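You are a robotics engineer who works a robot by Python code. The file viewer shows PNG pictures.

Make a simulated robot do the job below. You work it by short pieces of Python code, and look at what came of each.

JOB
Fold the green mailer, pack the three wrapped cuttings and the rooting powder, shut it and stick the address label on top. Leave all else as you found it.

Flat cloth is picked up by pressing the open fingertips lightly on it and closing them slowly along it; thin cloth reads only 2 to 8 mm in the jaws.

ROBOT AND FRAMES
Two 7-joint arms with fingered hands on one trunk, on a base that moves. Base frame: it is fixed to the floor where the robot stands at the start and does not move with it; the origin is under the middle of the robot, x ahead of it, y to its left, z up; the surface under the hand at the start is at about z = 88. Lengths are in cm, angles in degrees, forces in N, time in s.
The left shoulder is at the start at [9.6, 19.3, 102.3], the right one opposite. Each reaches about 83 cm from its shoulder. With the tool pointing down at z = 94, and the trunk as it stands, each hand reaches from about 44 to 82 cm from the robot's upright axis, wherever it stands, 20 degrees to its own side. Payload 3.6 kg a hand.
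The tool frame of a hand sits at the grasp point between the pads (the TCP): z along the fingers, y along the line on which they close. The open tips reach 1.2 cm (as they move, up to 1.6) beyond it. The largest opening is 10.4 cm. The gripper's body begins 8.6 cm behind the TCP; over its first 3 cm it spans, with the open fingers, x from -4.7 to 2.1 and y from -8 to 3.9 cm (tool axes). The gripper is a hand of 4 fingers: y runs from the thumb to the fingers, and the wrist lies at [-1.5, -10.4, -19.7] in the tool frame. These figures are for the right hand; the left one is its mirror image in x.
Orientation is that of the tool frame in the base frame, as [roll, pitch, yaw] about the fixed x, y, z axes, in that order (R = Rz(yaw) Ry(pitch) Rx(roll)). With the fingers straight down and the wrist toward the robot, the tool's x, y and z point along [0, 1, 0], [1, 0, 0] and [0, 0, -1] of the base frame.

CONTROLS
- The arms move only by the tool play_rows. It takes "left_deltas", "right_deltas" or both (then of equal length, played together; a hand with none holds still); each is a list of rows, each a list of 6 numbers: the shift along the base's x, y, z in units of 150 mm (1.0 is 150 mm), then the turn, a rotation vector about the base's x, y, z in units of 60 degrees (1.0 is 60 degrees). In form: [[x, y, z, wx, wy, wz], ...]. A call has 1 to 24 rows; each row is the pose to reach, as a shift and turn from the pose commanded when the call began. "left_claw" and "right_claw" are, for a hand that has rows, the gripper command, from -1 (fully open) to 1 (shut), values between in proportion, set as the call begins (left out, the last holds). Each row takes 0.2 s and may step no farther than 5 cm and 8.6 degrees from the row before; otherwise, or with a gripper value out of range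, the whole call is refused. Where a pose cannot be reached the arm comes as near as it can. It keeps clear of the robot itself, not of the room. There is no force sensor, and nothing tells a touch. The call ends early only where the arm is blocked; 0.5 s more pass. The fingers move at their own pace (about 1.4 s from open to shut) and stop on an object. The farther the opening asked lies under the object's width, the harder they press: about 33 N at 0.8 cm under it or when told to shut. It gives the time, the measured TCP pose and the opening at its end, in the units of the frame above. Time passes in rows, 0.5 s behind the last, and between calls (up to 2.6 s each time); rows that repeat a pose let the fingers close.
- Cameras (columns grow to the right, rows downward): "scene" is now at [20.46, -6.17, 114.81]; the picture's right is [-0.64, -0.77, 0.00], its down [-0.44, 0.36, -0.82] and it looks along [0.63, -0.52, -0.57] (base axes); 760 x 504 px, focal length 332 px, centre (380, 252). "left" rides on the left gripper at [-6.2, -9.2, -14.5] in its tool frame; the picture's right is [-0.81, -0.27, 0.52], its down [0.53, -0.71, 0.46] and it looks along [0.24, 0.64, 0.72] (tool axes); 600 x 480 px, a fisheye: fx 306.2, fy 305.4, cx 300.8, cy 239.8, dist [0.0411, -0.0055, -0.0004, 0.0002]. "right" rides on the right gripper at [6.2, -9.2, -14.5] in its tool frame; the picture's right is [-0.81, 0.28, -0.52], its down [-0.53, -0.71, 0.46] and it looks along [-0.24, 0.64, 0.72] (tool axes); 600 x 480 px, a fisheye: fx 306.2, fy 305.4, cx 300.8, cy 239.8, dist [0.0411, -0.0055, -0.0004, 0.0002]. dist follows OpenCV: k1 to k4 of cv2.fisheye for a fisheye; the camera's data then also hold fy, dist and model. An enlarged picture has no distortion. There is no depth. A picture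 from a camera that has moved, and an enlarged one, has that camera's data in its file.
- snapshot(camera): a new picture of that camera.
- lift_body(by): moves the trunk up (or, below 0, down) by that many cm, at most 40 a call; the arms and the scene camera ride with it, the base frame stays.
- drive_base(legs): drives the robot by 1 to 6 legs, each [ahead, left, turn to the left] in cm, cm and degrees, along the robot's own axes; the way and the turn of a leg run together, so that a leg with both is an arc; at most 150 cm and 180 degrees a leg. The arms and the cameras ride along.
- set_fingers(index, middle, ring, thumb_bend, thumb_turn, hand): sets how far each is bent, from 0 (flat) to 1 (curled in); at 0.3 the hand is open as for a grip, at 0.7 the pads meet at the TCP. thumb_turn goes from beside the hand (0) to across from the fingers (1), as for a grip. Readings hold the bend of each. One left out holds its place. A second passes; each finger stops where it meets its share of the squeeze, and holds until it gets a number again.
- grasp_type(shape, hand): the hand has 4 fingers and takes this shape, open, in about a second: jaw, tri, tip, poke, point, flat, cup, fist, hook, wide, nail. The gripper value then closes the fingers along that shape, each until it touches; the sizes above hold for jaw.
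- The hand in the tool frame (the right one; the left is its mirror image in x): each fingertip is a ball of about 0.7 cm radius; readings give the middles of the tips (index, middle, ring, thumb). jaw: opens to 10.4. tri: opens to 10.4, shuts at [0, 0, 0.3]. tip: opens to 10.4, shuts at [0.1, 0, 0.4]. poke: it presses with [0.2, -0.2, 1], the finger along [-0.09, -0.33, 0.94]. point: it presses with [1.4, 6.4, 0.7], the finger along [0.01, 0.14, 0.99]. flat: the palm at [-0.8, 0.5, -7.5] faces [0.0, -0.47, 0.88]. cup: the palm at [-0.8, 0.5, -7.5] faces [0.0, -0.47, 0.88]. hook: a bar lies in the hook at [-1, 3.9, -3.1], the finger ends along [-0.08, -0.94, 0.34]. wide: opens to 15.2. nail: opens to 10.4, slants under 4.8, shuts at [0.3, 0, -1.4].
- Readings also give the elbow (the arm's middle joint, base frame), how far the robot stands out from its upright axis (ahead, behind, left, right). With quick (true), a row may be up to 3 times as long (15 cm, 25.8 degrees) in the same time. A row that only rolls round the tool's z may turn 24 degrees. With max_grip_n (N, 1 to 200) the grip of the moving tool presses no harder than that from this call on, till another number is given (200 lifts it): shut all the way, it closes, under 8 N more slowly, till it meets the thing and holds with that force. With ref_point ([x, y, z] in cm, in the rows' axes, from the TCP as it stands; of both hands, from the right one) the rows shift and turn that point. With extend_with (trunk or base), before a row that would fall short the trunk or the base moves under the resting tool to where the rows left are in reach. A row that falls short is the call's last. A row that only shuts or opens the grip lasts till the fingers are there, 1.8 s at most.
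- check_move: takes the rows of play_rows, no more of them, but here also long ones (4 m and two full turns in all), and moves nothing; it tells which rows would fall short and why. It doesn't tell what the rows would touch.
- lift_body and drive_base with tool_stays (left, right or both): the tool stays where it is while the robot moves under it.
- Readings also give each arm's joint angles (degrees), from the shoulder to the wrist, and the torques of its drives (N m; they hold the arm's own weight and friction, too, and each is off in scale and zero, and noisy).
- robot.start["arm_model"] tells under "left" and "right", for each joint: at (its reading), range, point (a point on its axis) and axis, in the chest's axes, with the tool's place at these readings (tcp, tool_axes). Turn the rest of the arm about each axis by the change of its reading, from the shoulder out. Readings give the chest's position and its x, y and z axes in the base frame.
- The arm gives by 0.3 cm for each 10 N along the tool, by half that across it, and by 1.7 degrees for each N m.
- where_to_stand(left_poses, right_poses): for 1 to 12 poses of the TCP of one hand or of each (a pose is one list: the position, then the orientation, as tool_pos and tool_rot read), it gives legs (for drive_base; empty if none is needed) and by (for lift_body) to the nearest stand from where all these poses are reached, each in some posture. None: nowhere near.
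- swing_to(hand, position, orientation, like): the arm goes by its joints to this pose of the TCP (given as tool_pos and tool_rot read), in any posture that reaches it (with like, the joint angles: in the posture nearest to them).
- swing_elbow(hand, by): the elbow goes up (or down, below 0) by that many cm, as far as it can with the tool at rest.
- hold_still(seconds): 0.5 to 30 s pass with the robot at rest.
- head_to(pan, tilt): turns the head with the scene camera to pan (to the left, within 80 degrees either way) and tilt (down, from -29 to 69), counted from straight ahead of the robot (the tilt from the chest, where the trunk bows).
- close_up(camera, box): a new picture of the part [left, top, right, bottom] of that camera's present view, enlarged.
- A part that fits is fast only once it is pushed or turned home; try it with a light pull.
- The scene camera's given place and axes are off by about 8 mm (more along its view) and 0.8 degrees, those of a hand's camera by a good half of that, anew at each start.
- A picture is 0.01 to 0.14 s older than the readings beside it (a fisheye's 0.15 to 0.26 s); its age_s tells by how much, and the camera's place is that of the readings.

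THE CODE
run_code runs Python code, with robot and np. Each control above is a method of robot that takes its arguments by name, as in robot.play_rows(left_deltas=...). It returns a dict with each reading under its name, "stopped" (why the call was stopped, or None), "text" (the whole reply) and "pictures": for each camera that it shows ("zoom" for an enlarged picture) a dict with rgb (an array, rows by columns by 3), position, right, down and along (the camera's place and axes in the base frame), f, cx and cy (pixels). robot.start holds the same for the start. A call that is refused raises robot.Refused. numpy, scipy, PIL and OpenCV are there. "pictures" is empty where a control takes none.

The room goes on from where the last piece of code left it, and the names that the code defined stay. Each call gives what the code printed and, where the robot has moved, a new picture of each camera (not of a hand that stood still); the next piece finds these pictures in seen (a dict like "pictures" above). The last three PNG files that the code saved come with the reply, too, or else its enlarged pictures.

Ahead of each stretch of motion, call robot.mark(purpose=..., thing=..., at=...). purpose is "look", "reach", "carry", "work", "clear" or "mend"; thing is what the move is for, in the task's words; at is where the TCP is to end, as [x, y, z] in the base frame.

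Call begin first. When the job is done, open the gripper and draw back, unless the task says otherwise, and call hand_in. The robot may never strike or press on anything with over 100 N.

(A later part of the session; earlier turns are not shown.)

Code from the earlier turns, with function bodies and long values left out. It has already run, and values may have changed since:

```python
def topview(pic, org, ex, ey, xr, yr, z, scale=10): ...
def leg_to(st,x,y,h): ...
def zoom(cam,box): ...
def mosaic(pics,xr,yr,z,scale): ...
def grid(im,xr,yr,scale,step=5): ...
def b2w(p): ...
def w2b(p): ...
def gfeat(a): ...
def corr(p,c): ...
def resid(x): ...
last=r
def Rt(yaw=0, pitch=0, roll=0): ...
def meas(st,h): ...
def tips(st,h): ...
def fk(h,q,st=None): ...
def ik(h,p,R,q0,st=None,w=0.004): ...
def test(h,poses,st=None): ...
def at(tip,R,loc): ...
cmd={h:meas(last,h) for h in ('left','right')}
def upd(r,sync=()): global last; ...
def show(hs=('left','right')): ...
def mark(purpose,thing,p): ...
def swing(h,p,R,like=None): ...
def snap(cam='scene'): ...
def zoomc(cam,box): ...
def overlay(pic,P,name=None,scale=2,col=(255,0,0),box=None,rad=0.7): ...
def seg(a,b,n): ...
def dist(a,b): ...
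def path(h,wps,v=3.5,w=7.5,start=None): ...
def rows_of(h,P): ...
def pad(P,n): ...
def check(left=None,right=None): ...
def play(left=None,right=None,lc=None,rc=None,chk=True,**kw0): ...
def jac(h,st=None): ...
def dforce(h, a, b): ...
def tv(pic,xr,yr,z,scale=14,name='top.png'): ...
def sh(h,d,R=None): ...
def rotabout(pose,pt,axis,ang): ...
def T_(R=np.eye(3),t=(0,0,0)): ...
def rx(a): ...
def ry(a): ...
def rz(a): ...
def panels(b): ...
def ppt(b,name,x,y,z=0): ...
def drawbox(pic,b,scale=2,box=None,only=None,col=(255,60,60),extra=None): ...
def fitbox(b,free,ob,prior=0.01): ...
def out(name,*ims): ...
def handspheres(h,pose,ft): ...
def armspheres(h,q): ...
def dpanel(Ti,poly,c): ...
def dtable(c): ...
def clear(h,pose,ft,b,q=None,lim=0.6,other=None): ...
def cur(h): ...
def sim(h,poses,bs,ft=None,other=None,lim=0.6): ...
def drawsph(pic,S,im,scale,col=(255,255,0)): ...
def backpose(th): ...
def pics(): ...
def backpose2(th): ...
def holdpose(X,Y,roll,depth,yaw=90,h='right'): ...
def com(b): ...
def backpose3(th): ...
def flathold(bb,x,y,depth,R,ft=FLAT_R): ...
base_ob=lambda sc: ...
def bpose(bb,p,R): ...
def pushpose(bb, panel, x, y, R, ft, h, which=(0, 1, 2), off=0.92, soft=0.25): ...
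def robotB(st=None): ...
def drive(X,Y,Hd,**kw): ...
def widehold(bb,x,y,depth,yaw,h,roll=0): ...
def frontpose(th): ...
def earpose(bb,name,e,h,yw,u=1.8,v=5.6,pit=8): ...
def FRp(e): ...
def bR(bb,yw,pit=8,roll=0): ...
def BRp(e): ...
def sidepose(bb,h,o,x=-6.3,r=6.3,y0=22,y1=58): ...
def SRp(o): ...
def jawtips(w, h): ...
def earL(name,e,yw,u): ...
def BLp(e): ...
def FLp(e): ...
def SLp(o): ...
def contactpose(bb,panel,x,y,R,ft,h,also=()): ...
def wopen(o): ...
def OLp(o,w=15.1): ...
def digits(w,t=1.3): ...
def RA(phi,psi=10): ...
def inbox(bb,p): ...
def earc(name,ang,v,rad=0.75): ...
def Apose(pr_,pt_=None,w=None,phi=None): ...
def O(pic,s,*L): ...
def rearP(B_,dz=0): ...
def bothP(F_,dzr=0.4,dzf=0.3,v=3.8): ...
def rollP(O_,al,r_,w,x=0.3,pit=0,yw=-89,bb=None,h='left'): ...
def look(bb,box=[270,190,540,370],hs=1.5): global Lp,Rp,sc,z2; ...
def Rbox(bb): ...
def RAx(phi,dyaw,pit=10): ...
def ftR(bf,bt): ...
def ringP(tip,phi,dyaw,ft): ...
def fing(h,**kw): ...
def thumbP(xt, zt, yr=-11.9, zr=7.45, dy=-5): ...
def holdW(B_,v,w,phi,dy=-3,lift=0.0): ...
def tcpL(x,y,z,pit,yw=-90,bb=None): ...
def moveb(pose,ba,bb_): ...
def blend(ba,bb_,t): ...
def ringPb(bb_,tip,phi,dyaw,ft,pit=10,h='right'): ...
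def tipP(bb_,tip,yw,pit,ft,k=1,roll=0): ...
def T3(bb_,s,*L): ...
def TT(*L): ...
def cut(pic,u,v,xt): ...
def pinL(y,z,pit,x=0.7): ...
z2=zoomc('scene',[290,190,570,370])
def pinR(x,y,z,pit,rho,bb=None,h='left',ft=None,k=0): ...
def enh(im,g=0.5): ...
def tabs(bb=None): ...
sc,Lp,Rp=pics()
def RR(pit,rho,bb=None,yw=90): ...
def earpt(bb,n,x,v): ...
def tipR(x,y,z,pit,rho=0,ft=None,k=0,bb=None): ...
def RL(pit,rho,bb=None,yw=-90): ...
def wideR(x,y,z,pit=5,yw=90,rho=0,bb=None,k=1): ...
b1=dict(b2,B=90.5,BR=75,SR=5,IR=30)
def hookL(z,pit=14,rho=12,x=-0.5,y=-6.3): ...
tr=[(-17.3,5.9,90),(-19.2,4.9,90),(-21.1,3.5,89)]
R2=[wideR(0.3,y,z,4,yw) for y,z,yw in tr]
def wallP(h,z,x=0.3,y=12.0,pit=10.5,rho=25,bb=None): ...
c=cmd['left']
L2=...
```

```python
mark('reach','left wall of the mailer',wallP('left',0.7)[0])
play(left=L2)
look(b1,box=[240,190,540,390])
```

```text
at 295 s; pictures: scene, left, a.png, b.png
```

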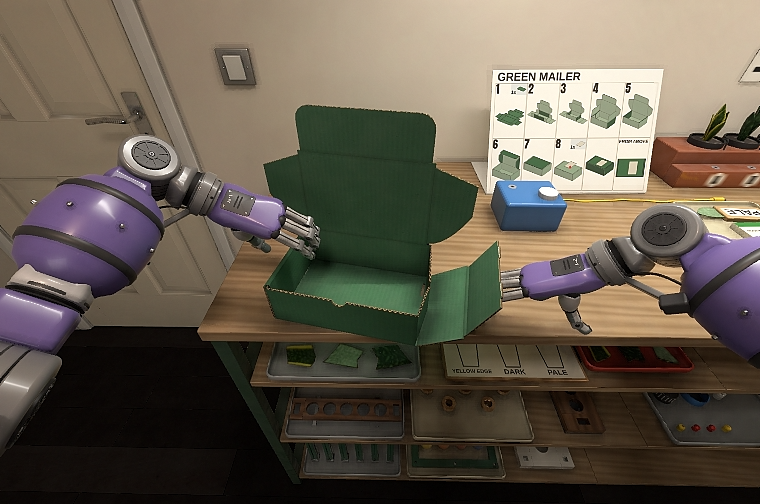

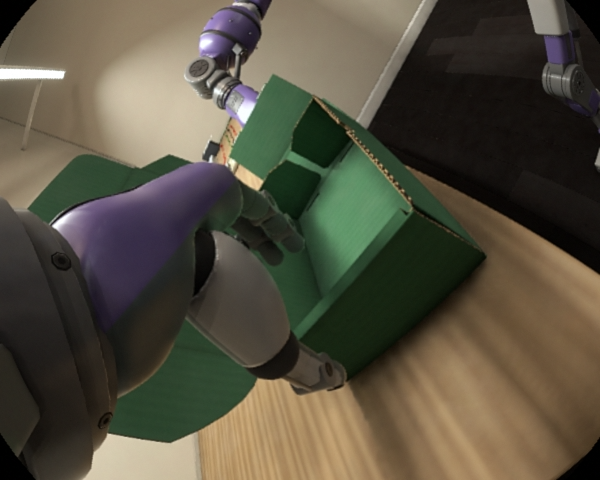

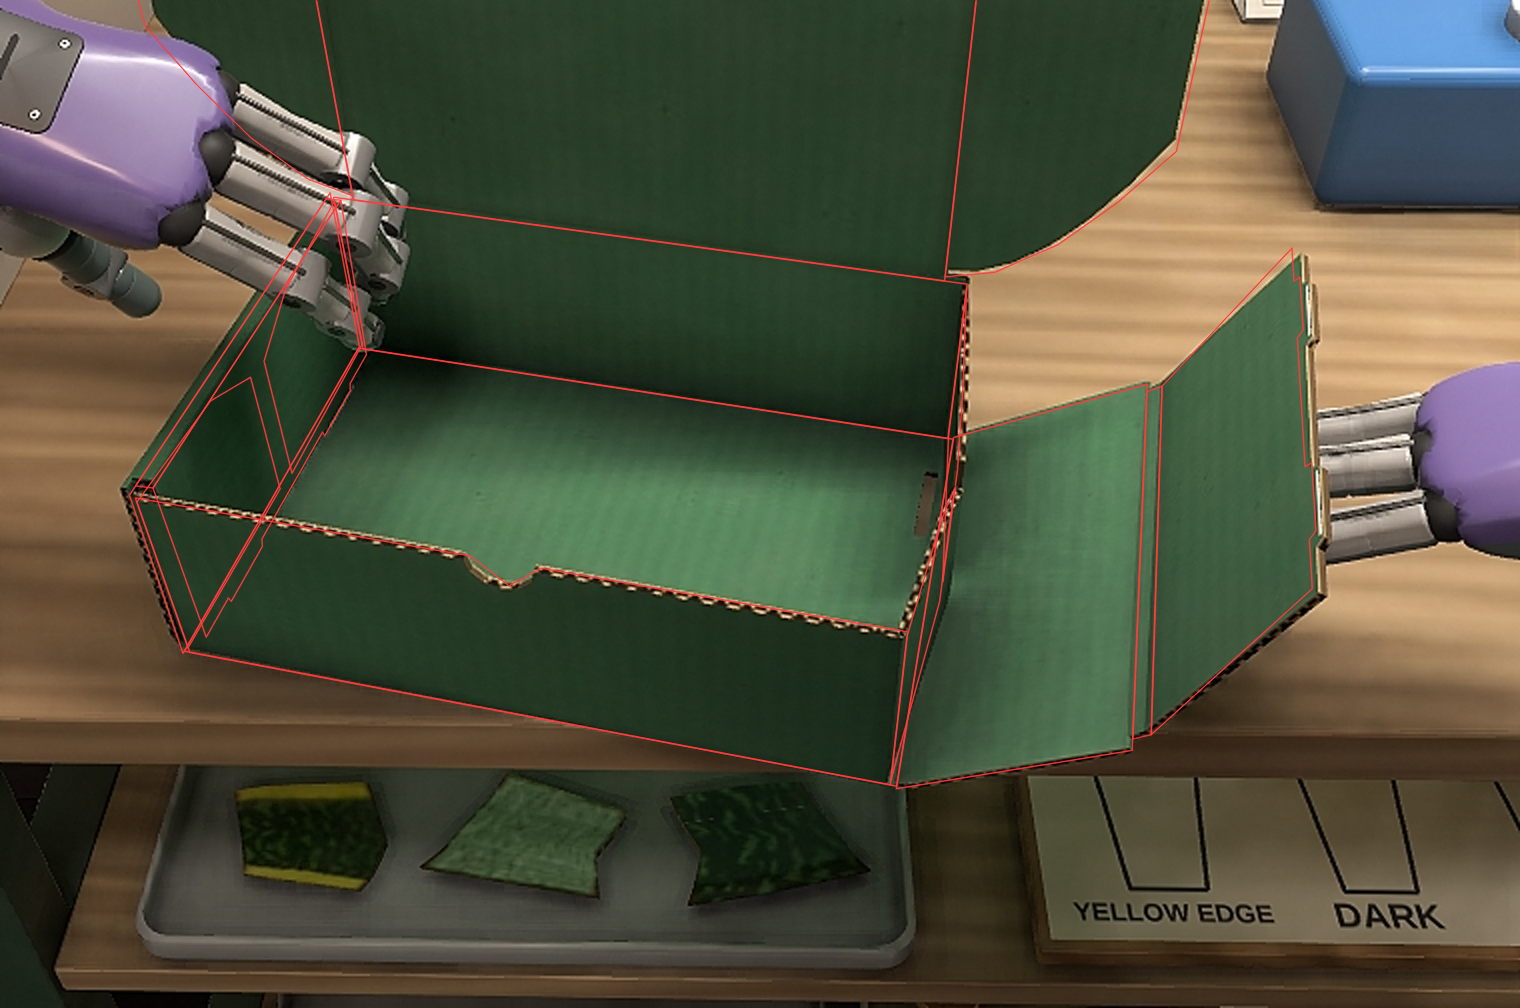

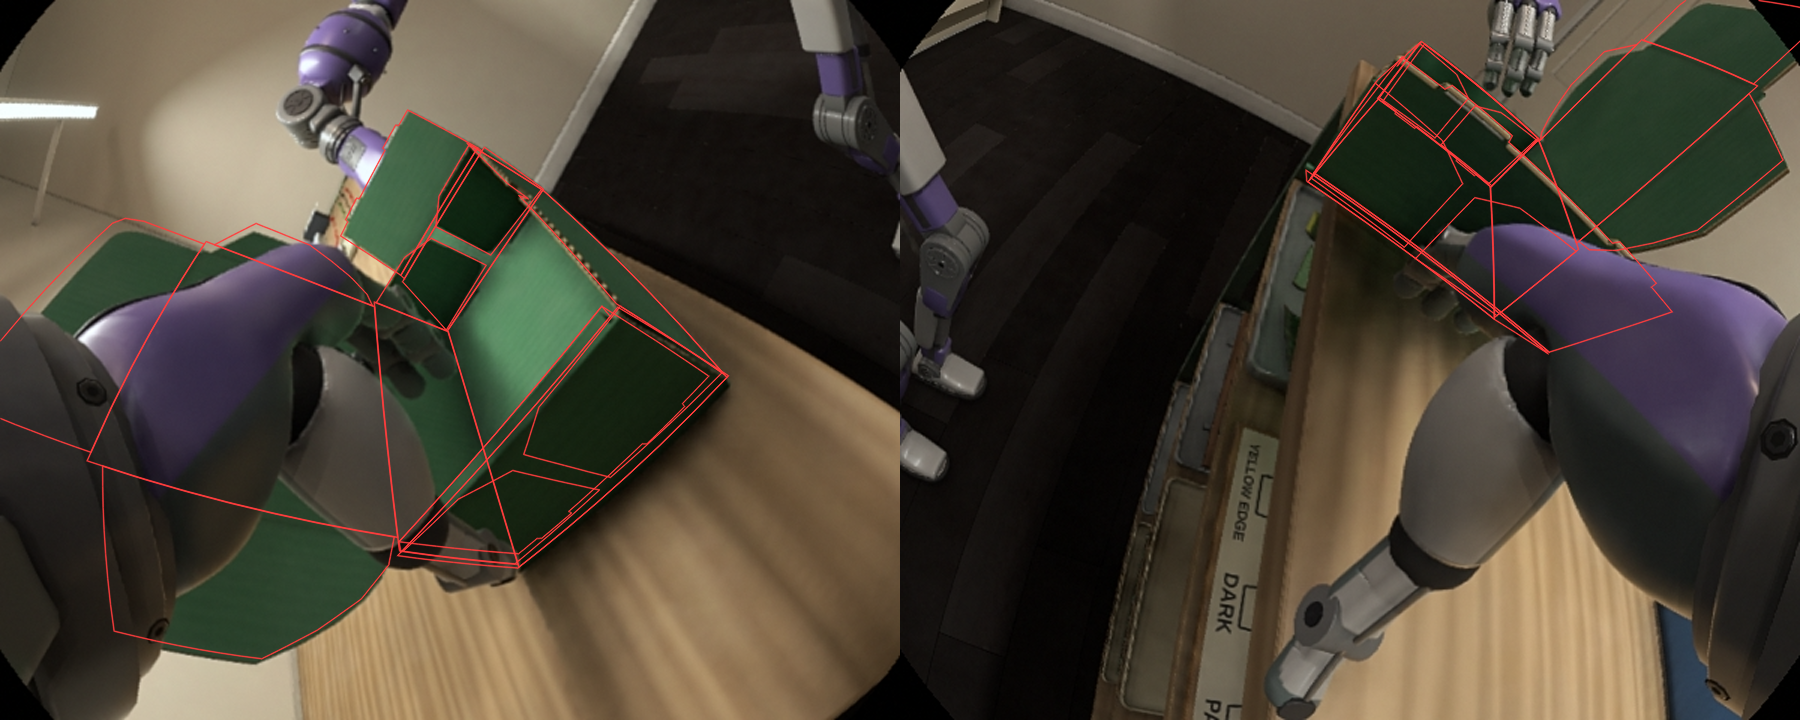

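```python
b1.update(x=b1['x']+0.03,y=b1['y']-0.08,OR=31,F=89,B=90.3)
ft6=np.array(jawtips(6.5,'right'))
def rollR(O_,S_,I_,panel,r_,x=1.0,pit=10,rho=25,ft=None):
    ft=ft6 if ft is None else ft
    b=dict(b1,OR=O_,SR=S_,IR=I_,FR=90,BR=90)
    P=contactpose(b,panel,x,-r_,RR(pit,rho),ft,'right',also=('OR','SR','IR'))
    return P,b
steps=[(45,6,32,'OR',7.0),(62,6,32,'OR',6.8),(78,6,32,'OR',6.8),(91,6,32,'OR',6.8),(91,8,34,'IR',1.5),(91,10,40,'IR',3.5),(91,12,50,'IR',5.0),(91,15,62,'IR',5.7),(91,18,75,'IR',6.0),(91,20,88,'IR',6.2),(91,25,98,'IR',6.5),(91,28,105,'IR',7.0)]
for s in steps:
    P,b=rollR(*s); q,e=ik('right',P[0],P[1],np.array(last['right_joint angles'],float))
    print(s,np.round(inbox(b1,P[0]),1),'idx',np.round(inbox(b1,P[0]+P[1]@ft6[0]),1),'th',np.round(inbox(b1,P[0]+P[1]@ft6[3]),1),round(e,1),clear('right',P,ft6,b,q,lim=0.5))
```

```text
(45, 6, 32, 'OR', 7.0) [ -0.8 -23.9   0.7] idx [ -1.4 -19.9   0.7] th [ -0.4 -27.8  -0.3] 0.0 ['OR:f1_50 0.3out', 'SR:f2_50 0.1out', 'IR:f2_50 -0.0out', 'TABLE:th_100 -0.8']
(62, 6, 32, 'OR', 6.8) [ -0.5 -22.    3.4] idx [ -1.2 -18.    3.3] th [ -0.1 -25.8   2.4] 0.0 ['OR:f2_75 0.3out', 'SR:f1_50 0.0out', 'IR:f1_50 -0.0out']
(78, 6, 32, 'OR', 6.8) [ -0.1 -19.8   5.2] idx [ -0.8 -15.8   5.2] th [  0.3 -23.7   4.2] 0.0 ['OR:f1_75 0.1out', 'SR:f1_75 -0.0out', 'IR:f1_75 0.1out']
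(91, 6, 32, 'OR', 6.8) [  0.3 -17.9   6.1] idx [ -0.4 -13.9   6.1] th [  0.7 -21.7   5.1] 0.0 ['OR:f0_75 0.1out', 'SR:f1_75 -0.0out', 'IR:f1_75 -0.0out']
(91, 8, 34, 'IR', 1.5) [  1.1 -15.7  10. ] idx [  0.4 -11.8  10. ] th [  1.5 -19.6   9.1] 0.0 ['IR:f0_100 -0.0out']
(91, 10, 40, 'IR', 3.5) [  1.1 -13.9  11.3] idx [ 0.5 -9.9 11.3] th [  1.5 -17.8  10.3] 0.0 ['IR:f0_100 0.0out']
(91, 12, 50, 'IR', 5.0) [  1.2 -12.   11.5] idx [ 0.6 -8.  11.5] th [  1.6 -15.8  10.5] 0.0 ['IR:f0_100 0.0out']
(91, 15, 62, 'IR', 5.7) [  1.3 -10.5  10.5] idx [ 0.6 -6.5 10.5] th [  1.7 -14.4   9.6] 0.0 ['IR:f0_100 0.0out']
(91, 18, 75, 'IR', 6.0) [ 1.3 -9.8  8.9] idx [ 0.6 -5.8  8.9] th [  1.7 -13.6   8. ] 0.0 ['IR:f0_100 0.0out']
(91, 20, 88, 'IR', 6.2) [ 1.2 -9.6  7.3] idx [ 0.6 -5.6  7.2] th [  1.6 -13.5   6.3] 0.0 ['OR:th_100 0.4out', 'IR:f0_100 -0.0out']
(91, 25, 98, 'IR', 6.5) [ 1.2 -9.8  5.5] idx [ 0.5 -5.8  5.4] th [  1.6 -13.6   4.5] 0.0 ['IR:f0_100 0.0out']
(91, 28, 105, 'IR', 7.0) [ 1.1 -9.9  4.1] idx [ 0.4 -6.   4. ] th [  1.5 -13.8   3.1] 0.0 ['IR:f0_100 0.0out']
at 295 s; pictures: none, as the robot has not moved
```

```python
def idxR(y,z,x=0.4,pit=10,rho=25,ft=None): return tipR(x,y,z,pit,rho,ft6 if ft is None else ft,0)
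PLw=wallP('left',0.85,pit=9,rho=29)
L1=path('left',[wallP('left',2.4,pit=9,rho=29),PLw+(0.9,)],v=2.6)
Rs=idxR(-25.6,4.4,x=-0.4)
R1=seg(cmd['right'],Rs,len(L1))
print(len(L1),inbox(b1,Rs[0]),inbox(b1,cmd['right'][0]))
mark('reach','left wall of the mailer: hold the box',PLw[0])
play(left=L1,right=R1,lc=1-2*2.6/15.2,rc=1-2*6.5/15.2)
show()
R2=[idxR(y,z,x=-0.4) for y,z in ((-24.6,4.4),(-23,4.4),(-21,4.6),(-19.0,4.8),(-17.1,5.2),(-15.4,5.7),(-13.95,6.1))]
mark('work','right side wall of the mailer: stand it up',R2[-1][0])
play(left=[PLw]*len(R2),right=R2,lc=1-2*0.5/15.2)
show()
for h in ('left','right'): print(h,np.round([inbox(b1,p) for p in tips(last,h)],2).tolist())
look(dict(b1,OR=91,FR=90,BR=90,SR=7,IR=35),box=[240,170,540,370])
```

```text
5 [  0.25 -29.59   4.42] [ -1.01 -29.21   1.57]
left tcp [52.53 35.31 89.67] dev [-0.05 -0.11  0.6 ] rot dev [-0.05  0.62  0.14] w 2.27 bend [0.7, 0.65, 0.62, 0.62, 1.0]
   tips [[51.8, 34.3, 89.4], [53.1, 33.6, 90.1], [54.4, 33.3, 91.2], [52.9, 36.5, 89.4]]
   q [70.1, 30.0, -31.3, 62.9, 91.4, -77.4, -107.6] tau [10.31, 2.69, 0.66, 2.13, -0.7, -0.4, -0.36] elbow [ 19.19  52.41 104.3 ]
right tcp [44.14 -5.25 92.65] dev [0.06 0.03 0.01] rot dev [ 0.22 -0.25 -0.14] w 7.89 bend [0.43, 0.43, 0.44, 0.36, 0.98]
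   tips [[44.3, -1.0, 92.7], [45.9, -1.3, 93.4], [47.1, -1.8, 94.5], [43.6, -10.2, 91.5]]
   q [51.9, 64.5, -34.9, 102.1, 99.6, -47.7, -75.0] tau [10.21, 8.54, 8.03, 2.54, 0.55, 0.54, 0.0] elbow [  8.92 -28.19 109.69]
left tcp [52.55 35.41 89.63] dev [-0.03 -0.01  0.56] rot dev [ 0.08  0.39 -0.07] w 1.03 bend [0.71, 0.7, 0.69, 0.65, 1.0]
   tips [[52.0, 34.7, 89.3], [53.4, 34.4, 90.0], [54.7, 34.0, 91.1], [52.9, 36.5, 89.2]]
   q [70.3, 30.0, -31.3, 62.7, 91.5, -77.6, -107.9] tau [10.4, 1.96, 1.28, 2.49, -0.23, -0.41, -0.21] elbow [ 19.53  52.42 104.45]
right tcp [46.69  6.14 94.32] dev [ 0.25  0.02 -0.02] rot dev [ 0.27 -0.06 -0.14] w 6.62 bend [0.45, 0.44, 0.45, 0.45, 0.99]
   tips [[46.9, 10.2, 94.3], [48.4, 10.0, 95.1], [49.7, 9.5, 96.2], [46.3, 2.2, 93.4]]
   q [63.4, 49.5, -43.0, 105.4, 77.4, -51.6, -51.8] tau [13.15, 3.34, 7.45, 3.76, 0.54, 0.97, 0.01] elbow [ 14.83 -22.72 106.47]
left [[-0.14, 11.22, 1.05], [1.31, 11.13, 1.83], [2.63, 11.07, 2.9], [0.37, 13.09, 0.99]]
right [[-0.15, -13.81, 6.12], [1.39, -13.79, 6.84], [2.76, -13.97, 7.97], [0.9, -21.84, 5.14]]
at 298 s; pictures: scene, right, left, a.png, b.png
```

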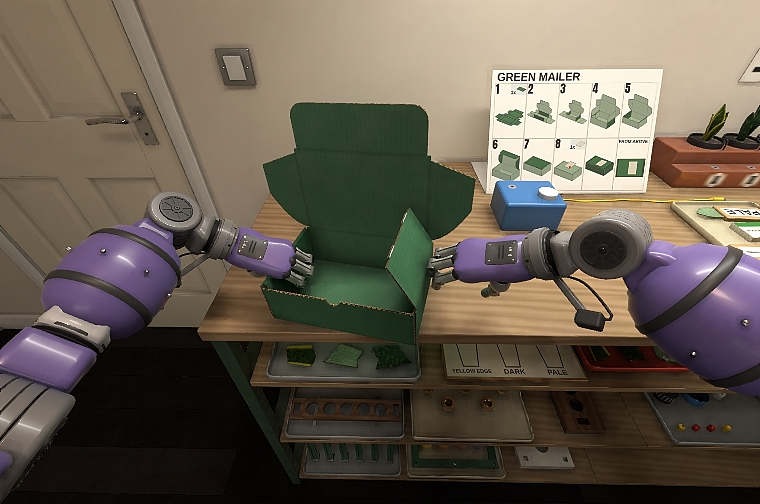

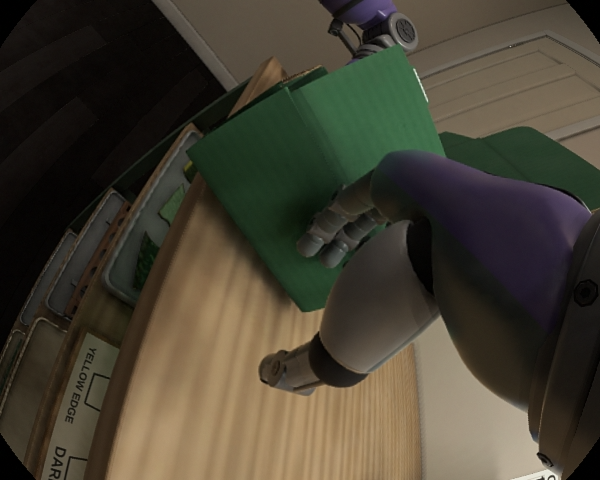

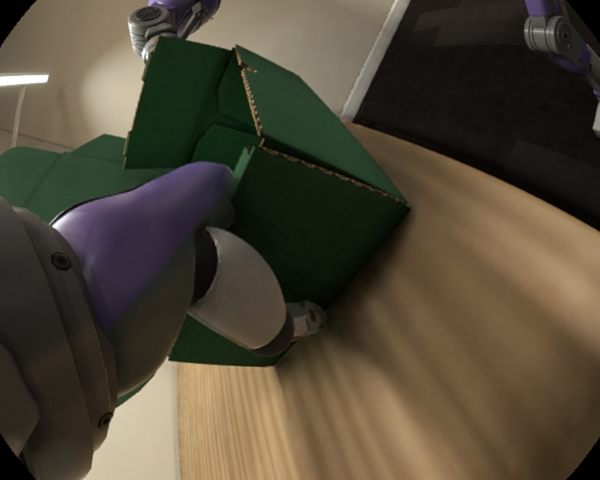

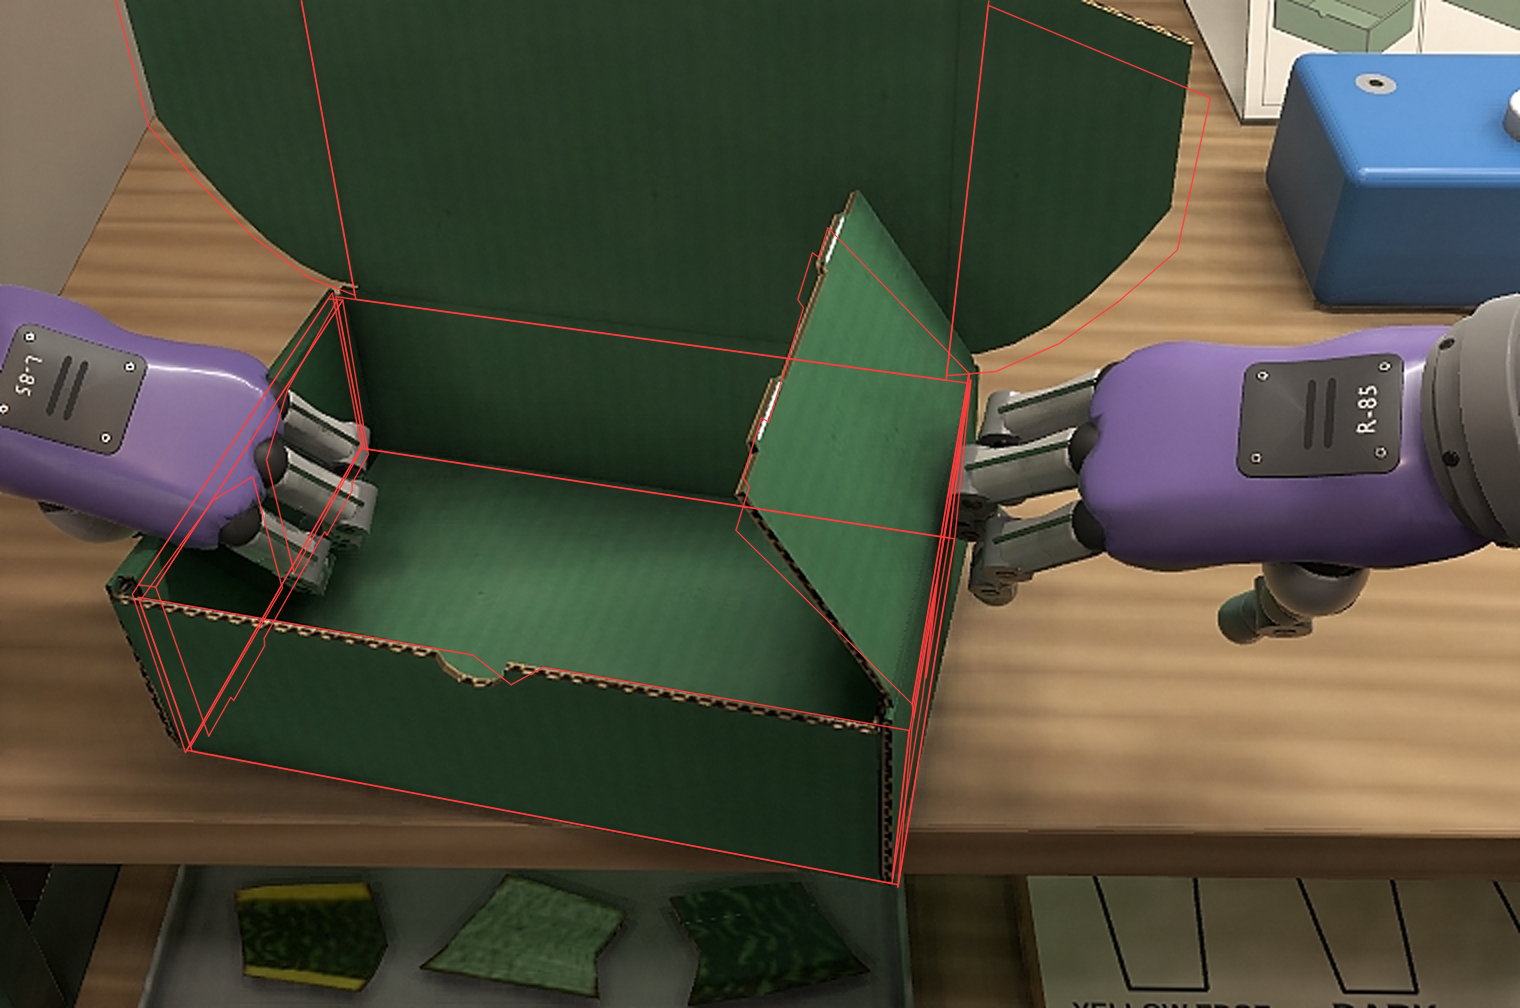

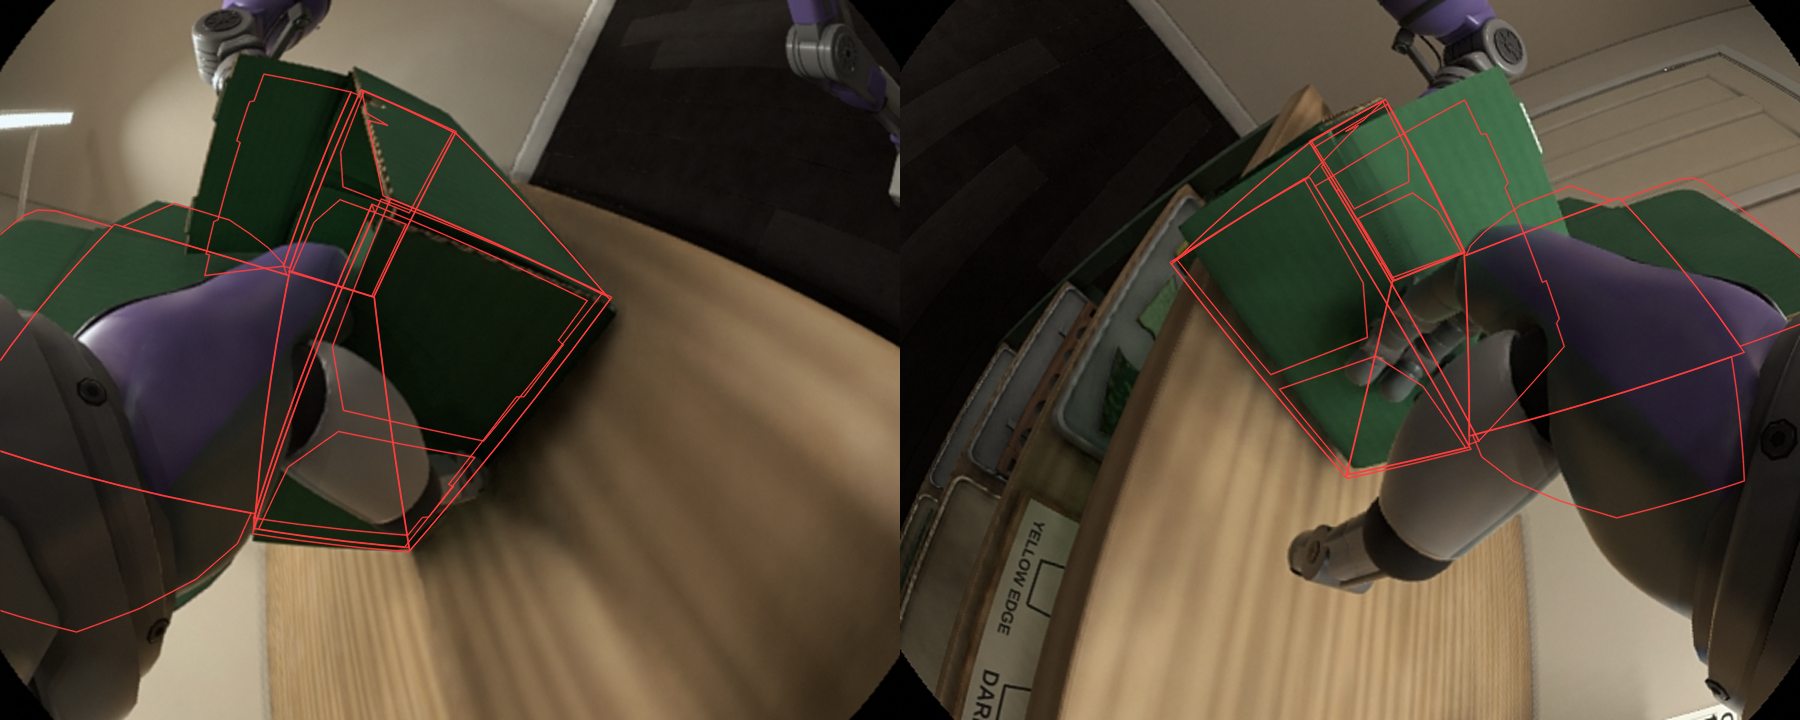

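```python
R2=[idxR(y,z,x=x) for y,z,x in ((-14.1,7.8,-0.3),(-13.3,9.6,-0.1),(-11.9,11.1,0.1),(-10.0,11.9,0.3),(-8.1,11.6,0.4),(-7.2,10.9,0.4))]
mark('work','right inner wall of the mailer: roll it over the ears',R2[-1][0])
play(right=R2)
show()
for h in ('left','right'): print(h,np.round([inbox(b1,p) for p in tips(last,h)],2).tolist())
look(dict(b1,OR=91,FR=90,BR=90,SR=14,IR=57),box=[240,170,540,370])
```

```text
left tcp [52.41 35.31 89.63] dev [-0.17 -0.12  0.56] rot dev [0.53 0.4  0.18] w 0.81 bend [0.71, 0.7, 0.69, 0.66, 1.0]
   tips [[51.9, 34.7, 89.3], [53.3, 34.2, 90.0], [54.6, 33.9, 91.0], [52.9, 36.4, 89.3]]
   q [69.9, 30.1, -31.5, 63.4, 91.1, -77.1, -107.2] tau [10.62, 4.13, 1.41, 2.15, -0.73, -0.1, -0.25] elbow [ 19.18  52.42 104.46]
right tcp [48.77 12.39 99.28] dev [ 0.17 -0.18  0.14] rot dev [ 0.35 -0.07 -0.1 ] w 6.49 bend [0.45, 0.45, 0.45, 0.45, 0.99]
   tips [[49.0, 16.5, 99.3], [50.4, 16.2, 100.0], [51.8, 15.7, 101.2], [48.4, 8.4, 98.3]]
   q [74.3, 39.9, -47.1, 103.3, 71.1, -58.1, -41.2] tau [13.51, 1.73, 6.56, 2.92, 0.35, 0.73, 0.0] elbow [ 19.8  -18.91 107.44]
left [[-0.23, 11.15, 1.03], [1.26, 10.96, 1.74], [2.62, 10.94, 2.79], [0.37, 13.03, 1.13]]
right [[0.61, -7.27, 11.09], [2.12, -7.27, 11.8], [3.52, -7.43, 12.93], [1.66, -15.31, 10.1]]
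at 300 s; pictures: scene, right, a.png, b.png
```

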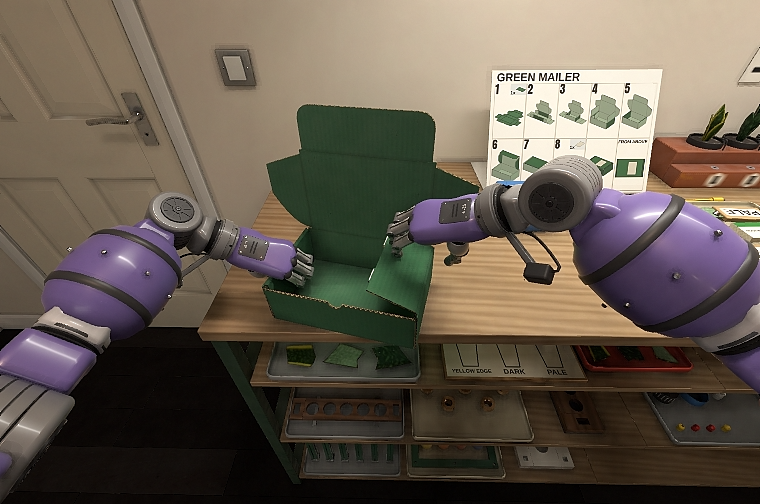

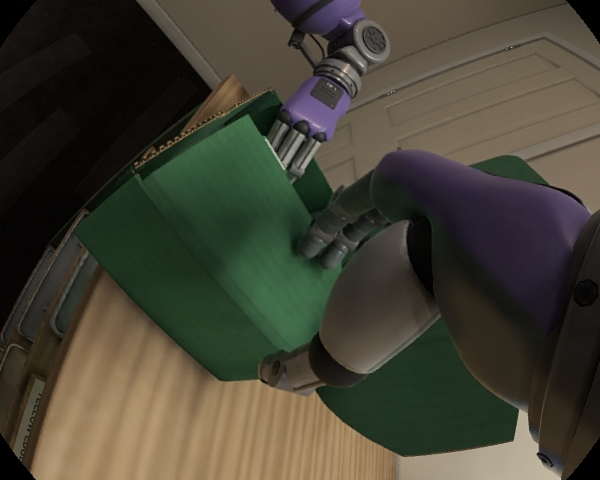

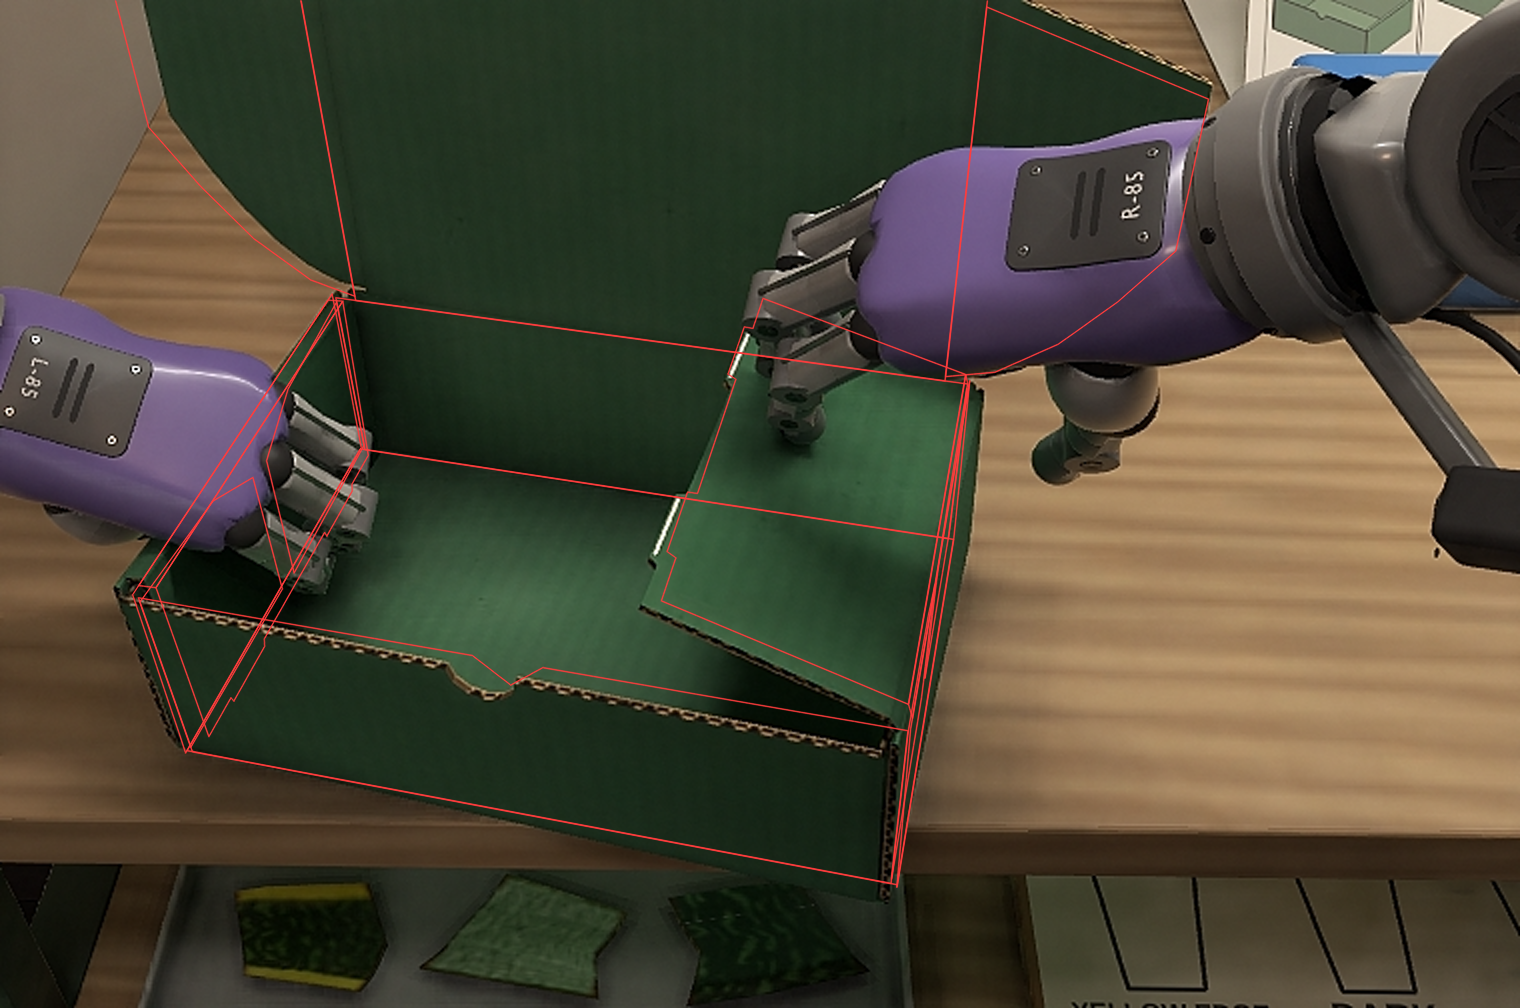

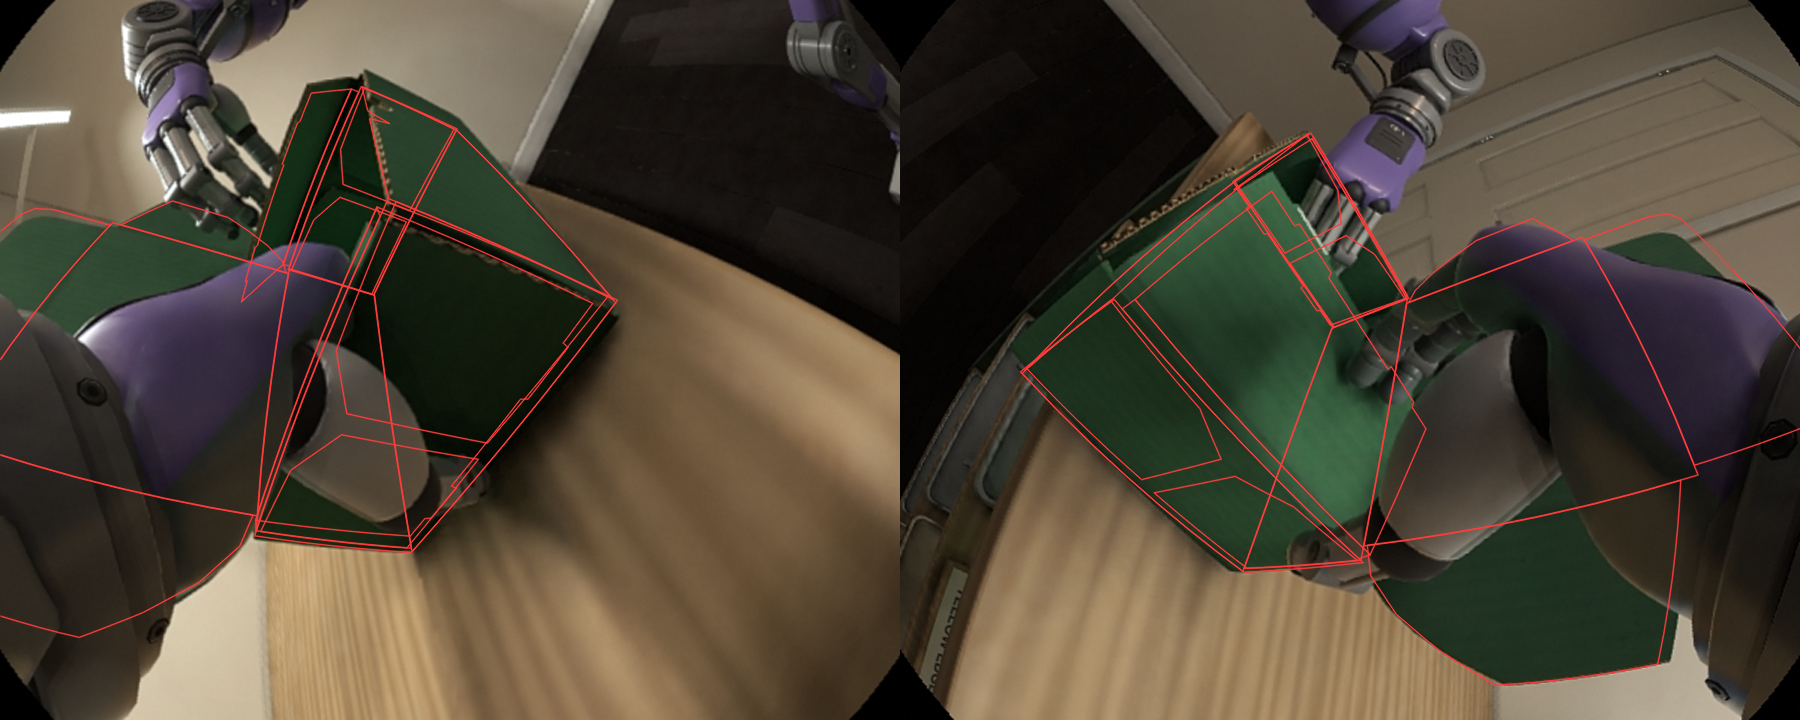

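```python
ob=O(z2,2,('base',-7.9,12.2,187,746),('base',-7.9,-12.2,884,896),('F',-7.8,12,130,596),('F',-7.8,-12,884,754),('OR',-8,-7.85,892,733),('OR',8,-7.85,978,390),('IR',-7.35,-7.65,643,606),('B',7.8,12,342,294),('DR',12.3,-6.9,1211,87),('DL',6.7,6.9,168,113))
ob+=O(Lp,1.5,('OL',-8,0,617,317),('OL',-8,7.85,385,220),('F',-7.8,-12,366,71),('base',-7.9,-12.2,451,114),('IR',-7.35,-7.65,308,84))
ob+=O(Rp,1.5,('OR',-8,0,114,348),('OR',-8,-7.85,202,262),('OR',8,0,328,568),('IR',-7.35,-7.65,372,172),('F',-7.8,-12,203,248))
b2=fitbox(dict(b1,OR=91,FR=90,BR=90,SR=12,IR=57),['x','y','z','yaw','roll','tilt','F','B','OR','IR'],ob)
for h in ('left','right'): print(h,np.round([inbox(b2,p) for p in tips(last,h)],2).tolist())
out('a.png',drawbox(z2,b2,2)); out('b.png',drawbox(Lp,b2,1.5),drawbox(Rp,b2,1.5))
```

```text
{'x': 49.49, 'y': 23.74, 'z': 88.42, 'yaw': -14.76, 'roll': -1.19, 'tilt': 0.11, 'F': 86.03, 'B': 87.98, 'OR': 89.68, 'IR': 60.02} res [1.3 1.  1.9 0.6 2.1 0.6 0.2 1.7 0.8 0.5 2.5 0.6 3.3 5.2 2.2 1.9 4.2 5.5 0.1 0.9]
left [[-0.47, 11.19, 1.06], [1.03, 11.05, 1.76], [2.39, 11.09, 2.81], [0.03, 13.09, 1.2]]
right [[1.36, -7.37, 10.73], [2.87, -7.31, 11.44], [4.28, -7.41, 12.57], [2.84, -15.32, 9.57]]
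at 300 s; pictures: a.png, b.png
```

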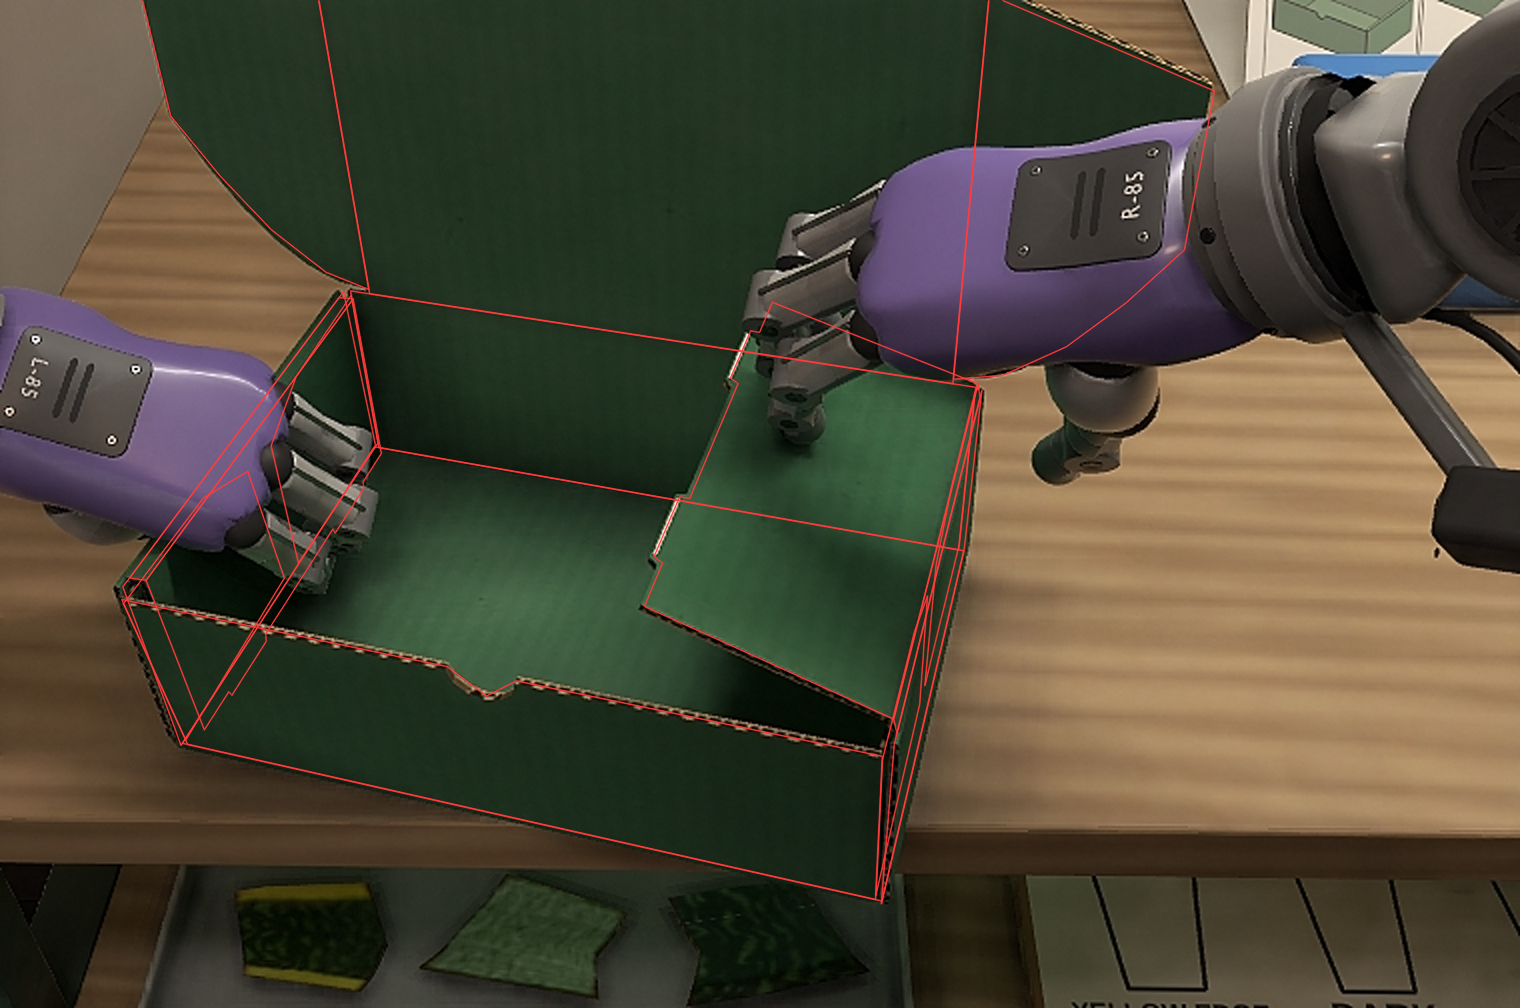

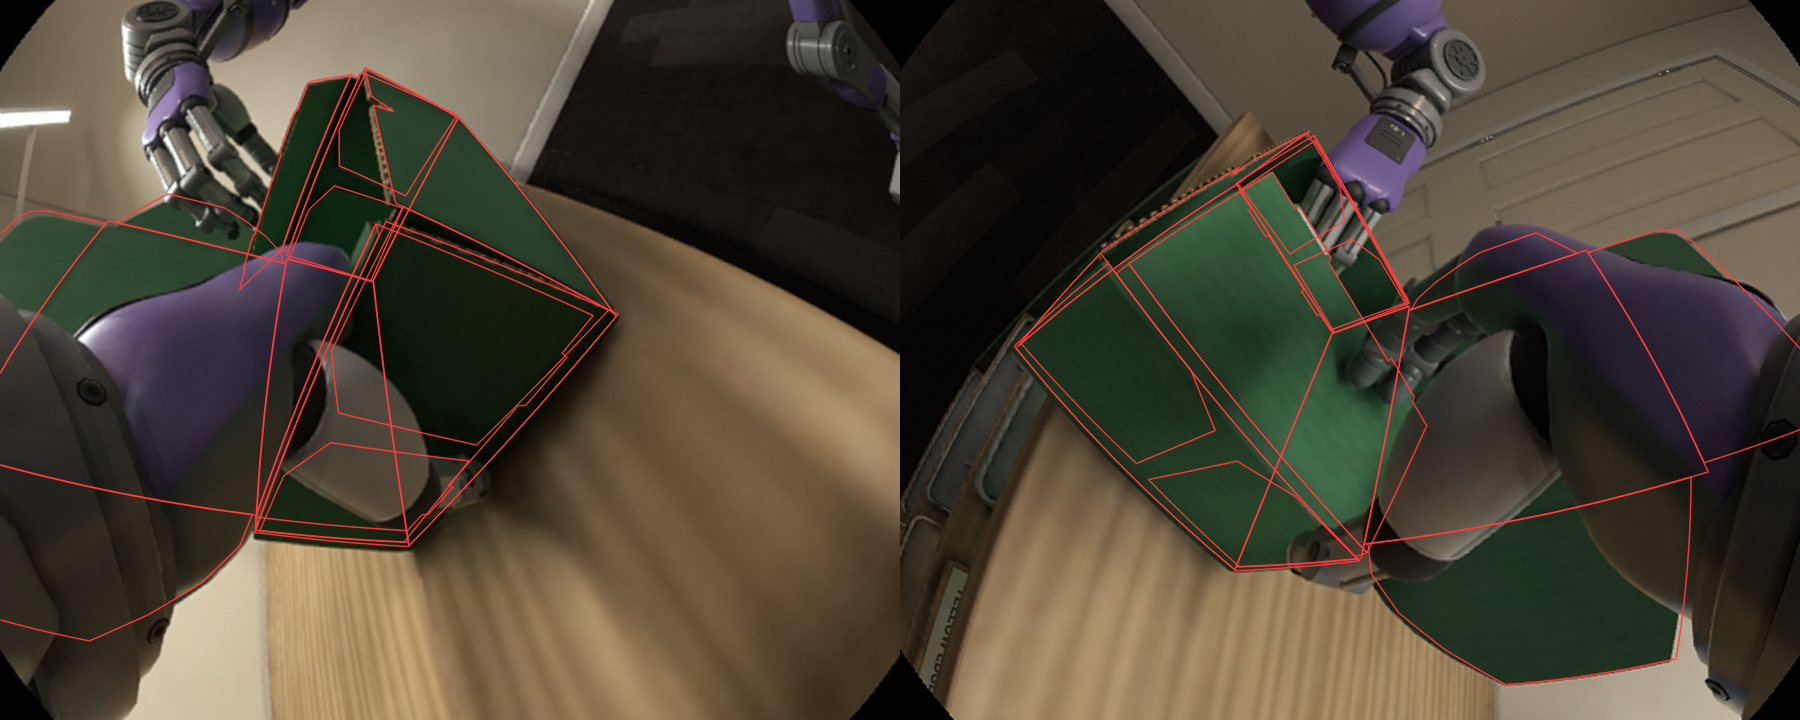

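```python
b1=dict(b2,z=88.22,roll=0,tilt=0)
R2=[idxR(y,z,x=x) for y,z,x in ((-6.4,10.2,1.2),(-5.7,8.8,1.1),(-5.4,7.2,1.0),(-5.4,5.6,0.9),(-5.5,4.3,0.8))]
print(np.round([inbox(b1,P[0]+P[1]@ft6[3]) for P in R2],1).tolist())
mark('work','right inner wall of the mailer: roll it over the ears',R2[-1][0])
play(right=R2)
show()
for h in ('left','right'): print(h,np.round([inbox(b1,p) for p in tips(last,h)],2).tolist())
look(dict(b1,OR=90,SR=25,IR=105),box=[240,170,540,370])
```

```text
[[2.2, -14.2, 9.3], [2.1, -13.5, 7.9], [2.0, -13.2, 6.3], [1.9, -13.2, 4.7], [1.8, -13.3, 3.4]]
left tcp [52.41 35.29 89.64] dev [-0.17 -0.13  0.57] rot dev [0.6  0.29 0.42] w 0.77 bend [0.71, 0.7, 0.69, 0.66, 1.0]
   tips [[51.9, 34.7, 89.3], [53.3, 34.2, 90.0], [54.6, 33.9, 91.0], [52.9, 36.4, 89.2]]
   q [69.8, 30.2, -31.5, 63.8, 90.9, -76.8, -107.0] tau [10.58, 4.02, 1.81, 1.47, -0.71, -0.1, -0.3] elbow [ 19.16  52.57 104.4 ]
right tcp [48.51 14.15 92.6 ] dev [ 0.03 -0.05  0.06] rot dev [ 0.3  -0.29  0.03] w 6.59 bend [0.44, 0.45, 0.45, 0.45, 0.99]
   tips [[48.9, 18.2, 92.6], [50.4, 17.9, 93.3], [51.7, 17.3, 94.5], [47.9, 10.2, 91.6]]
   q [67.5, 37.0, -50.3, 101.4, 61.0, -50.9, -38.3] tau [13.25, 1.91, 6.24, 3.28, 0.05, 0.45, 0.07] elbow [ 18.62 -17.66 104.42]
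left [[-0.46, 11.19, 1.04], [1.04, 11.08, 1.75], [2.39, 11.14, 2.8], [0.05, 13.08, 0.97]]
right [[0.84, -5.48, 4.41], [2.35, -5.47, 5.13], [3.75, -5.63, 6.26], [1.92, -13.51, 3.42]]
at 302 s; pictures: scene, right, a.png, b.png
```

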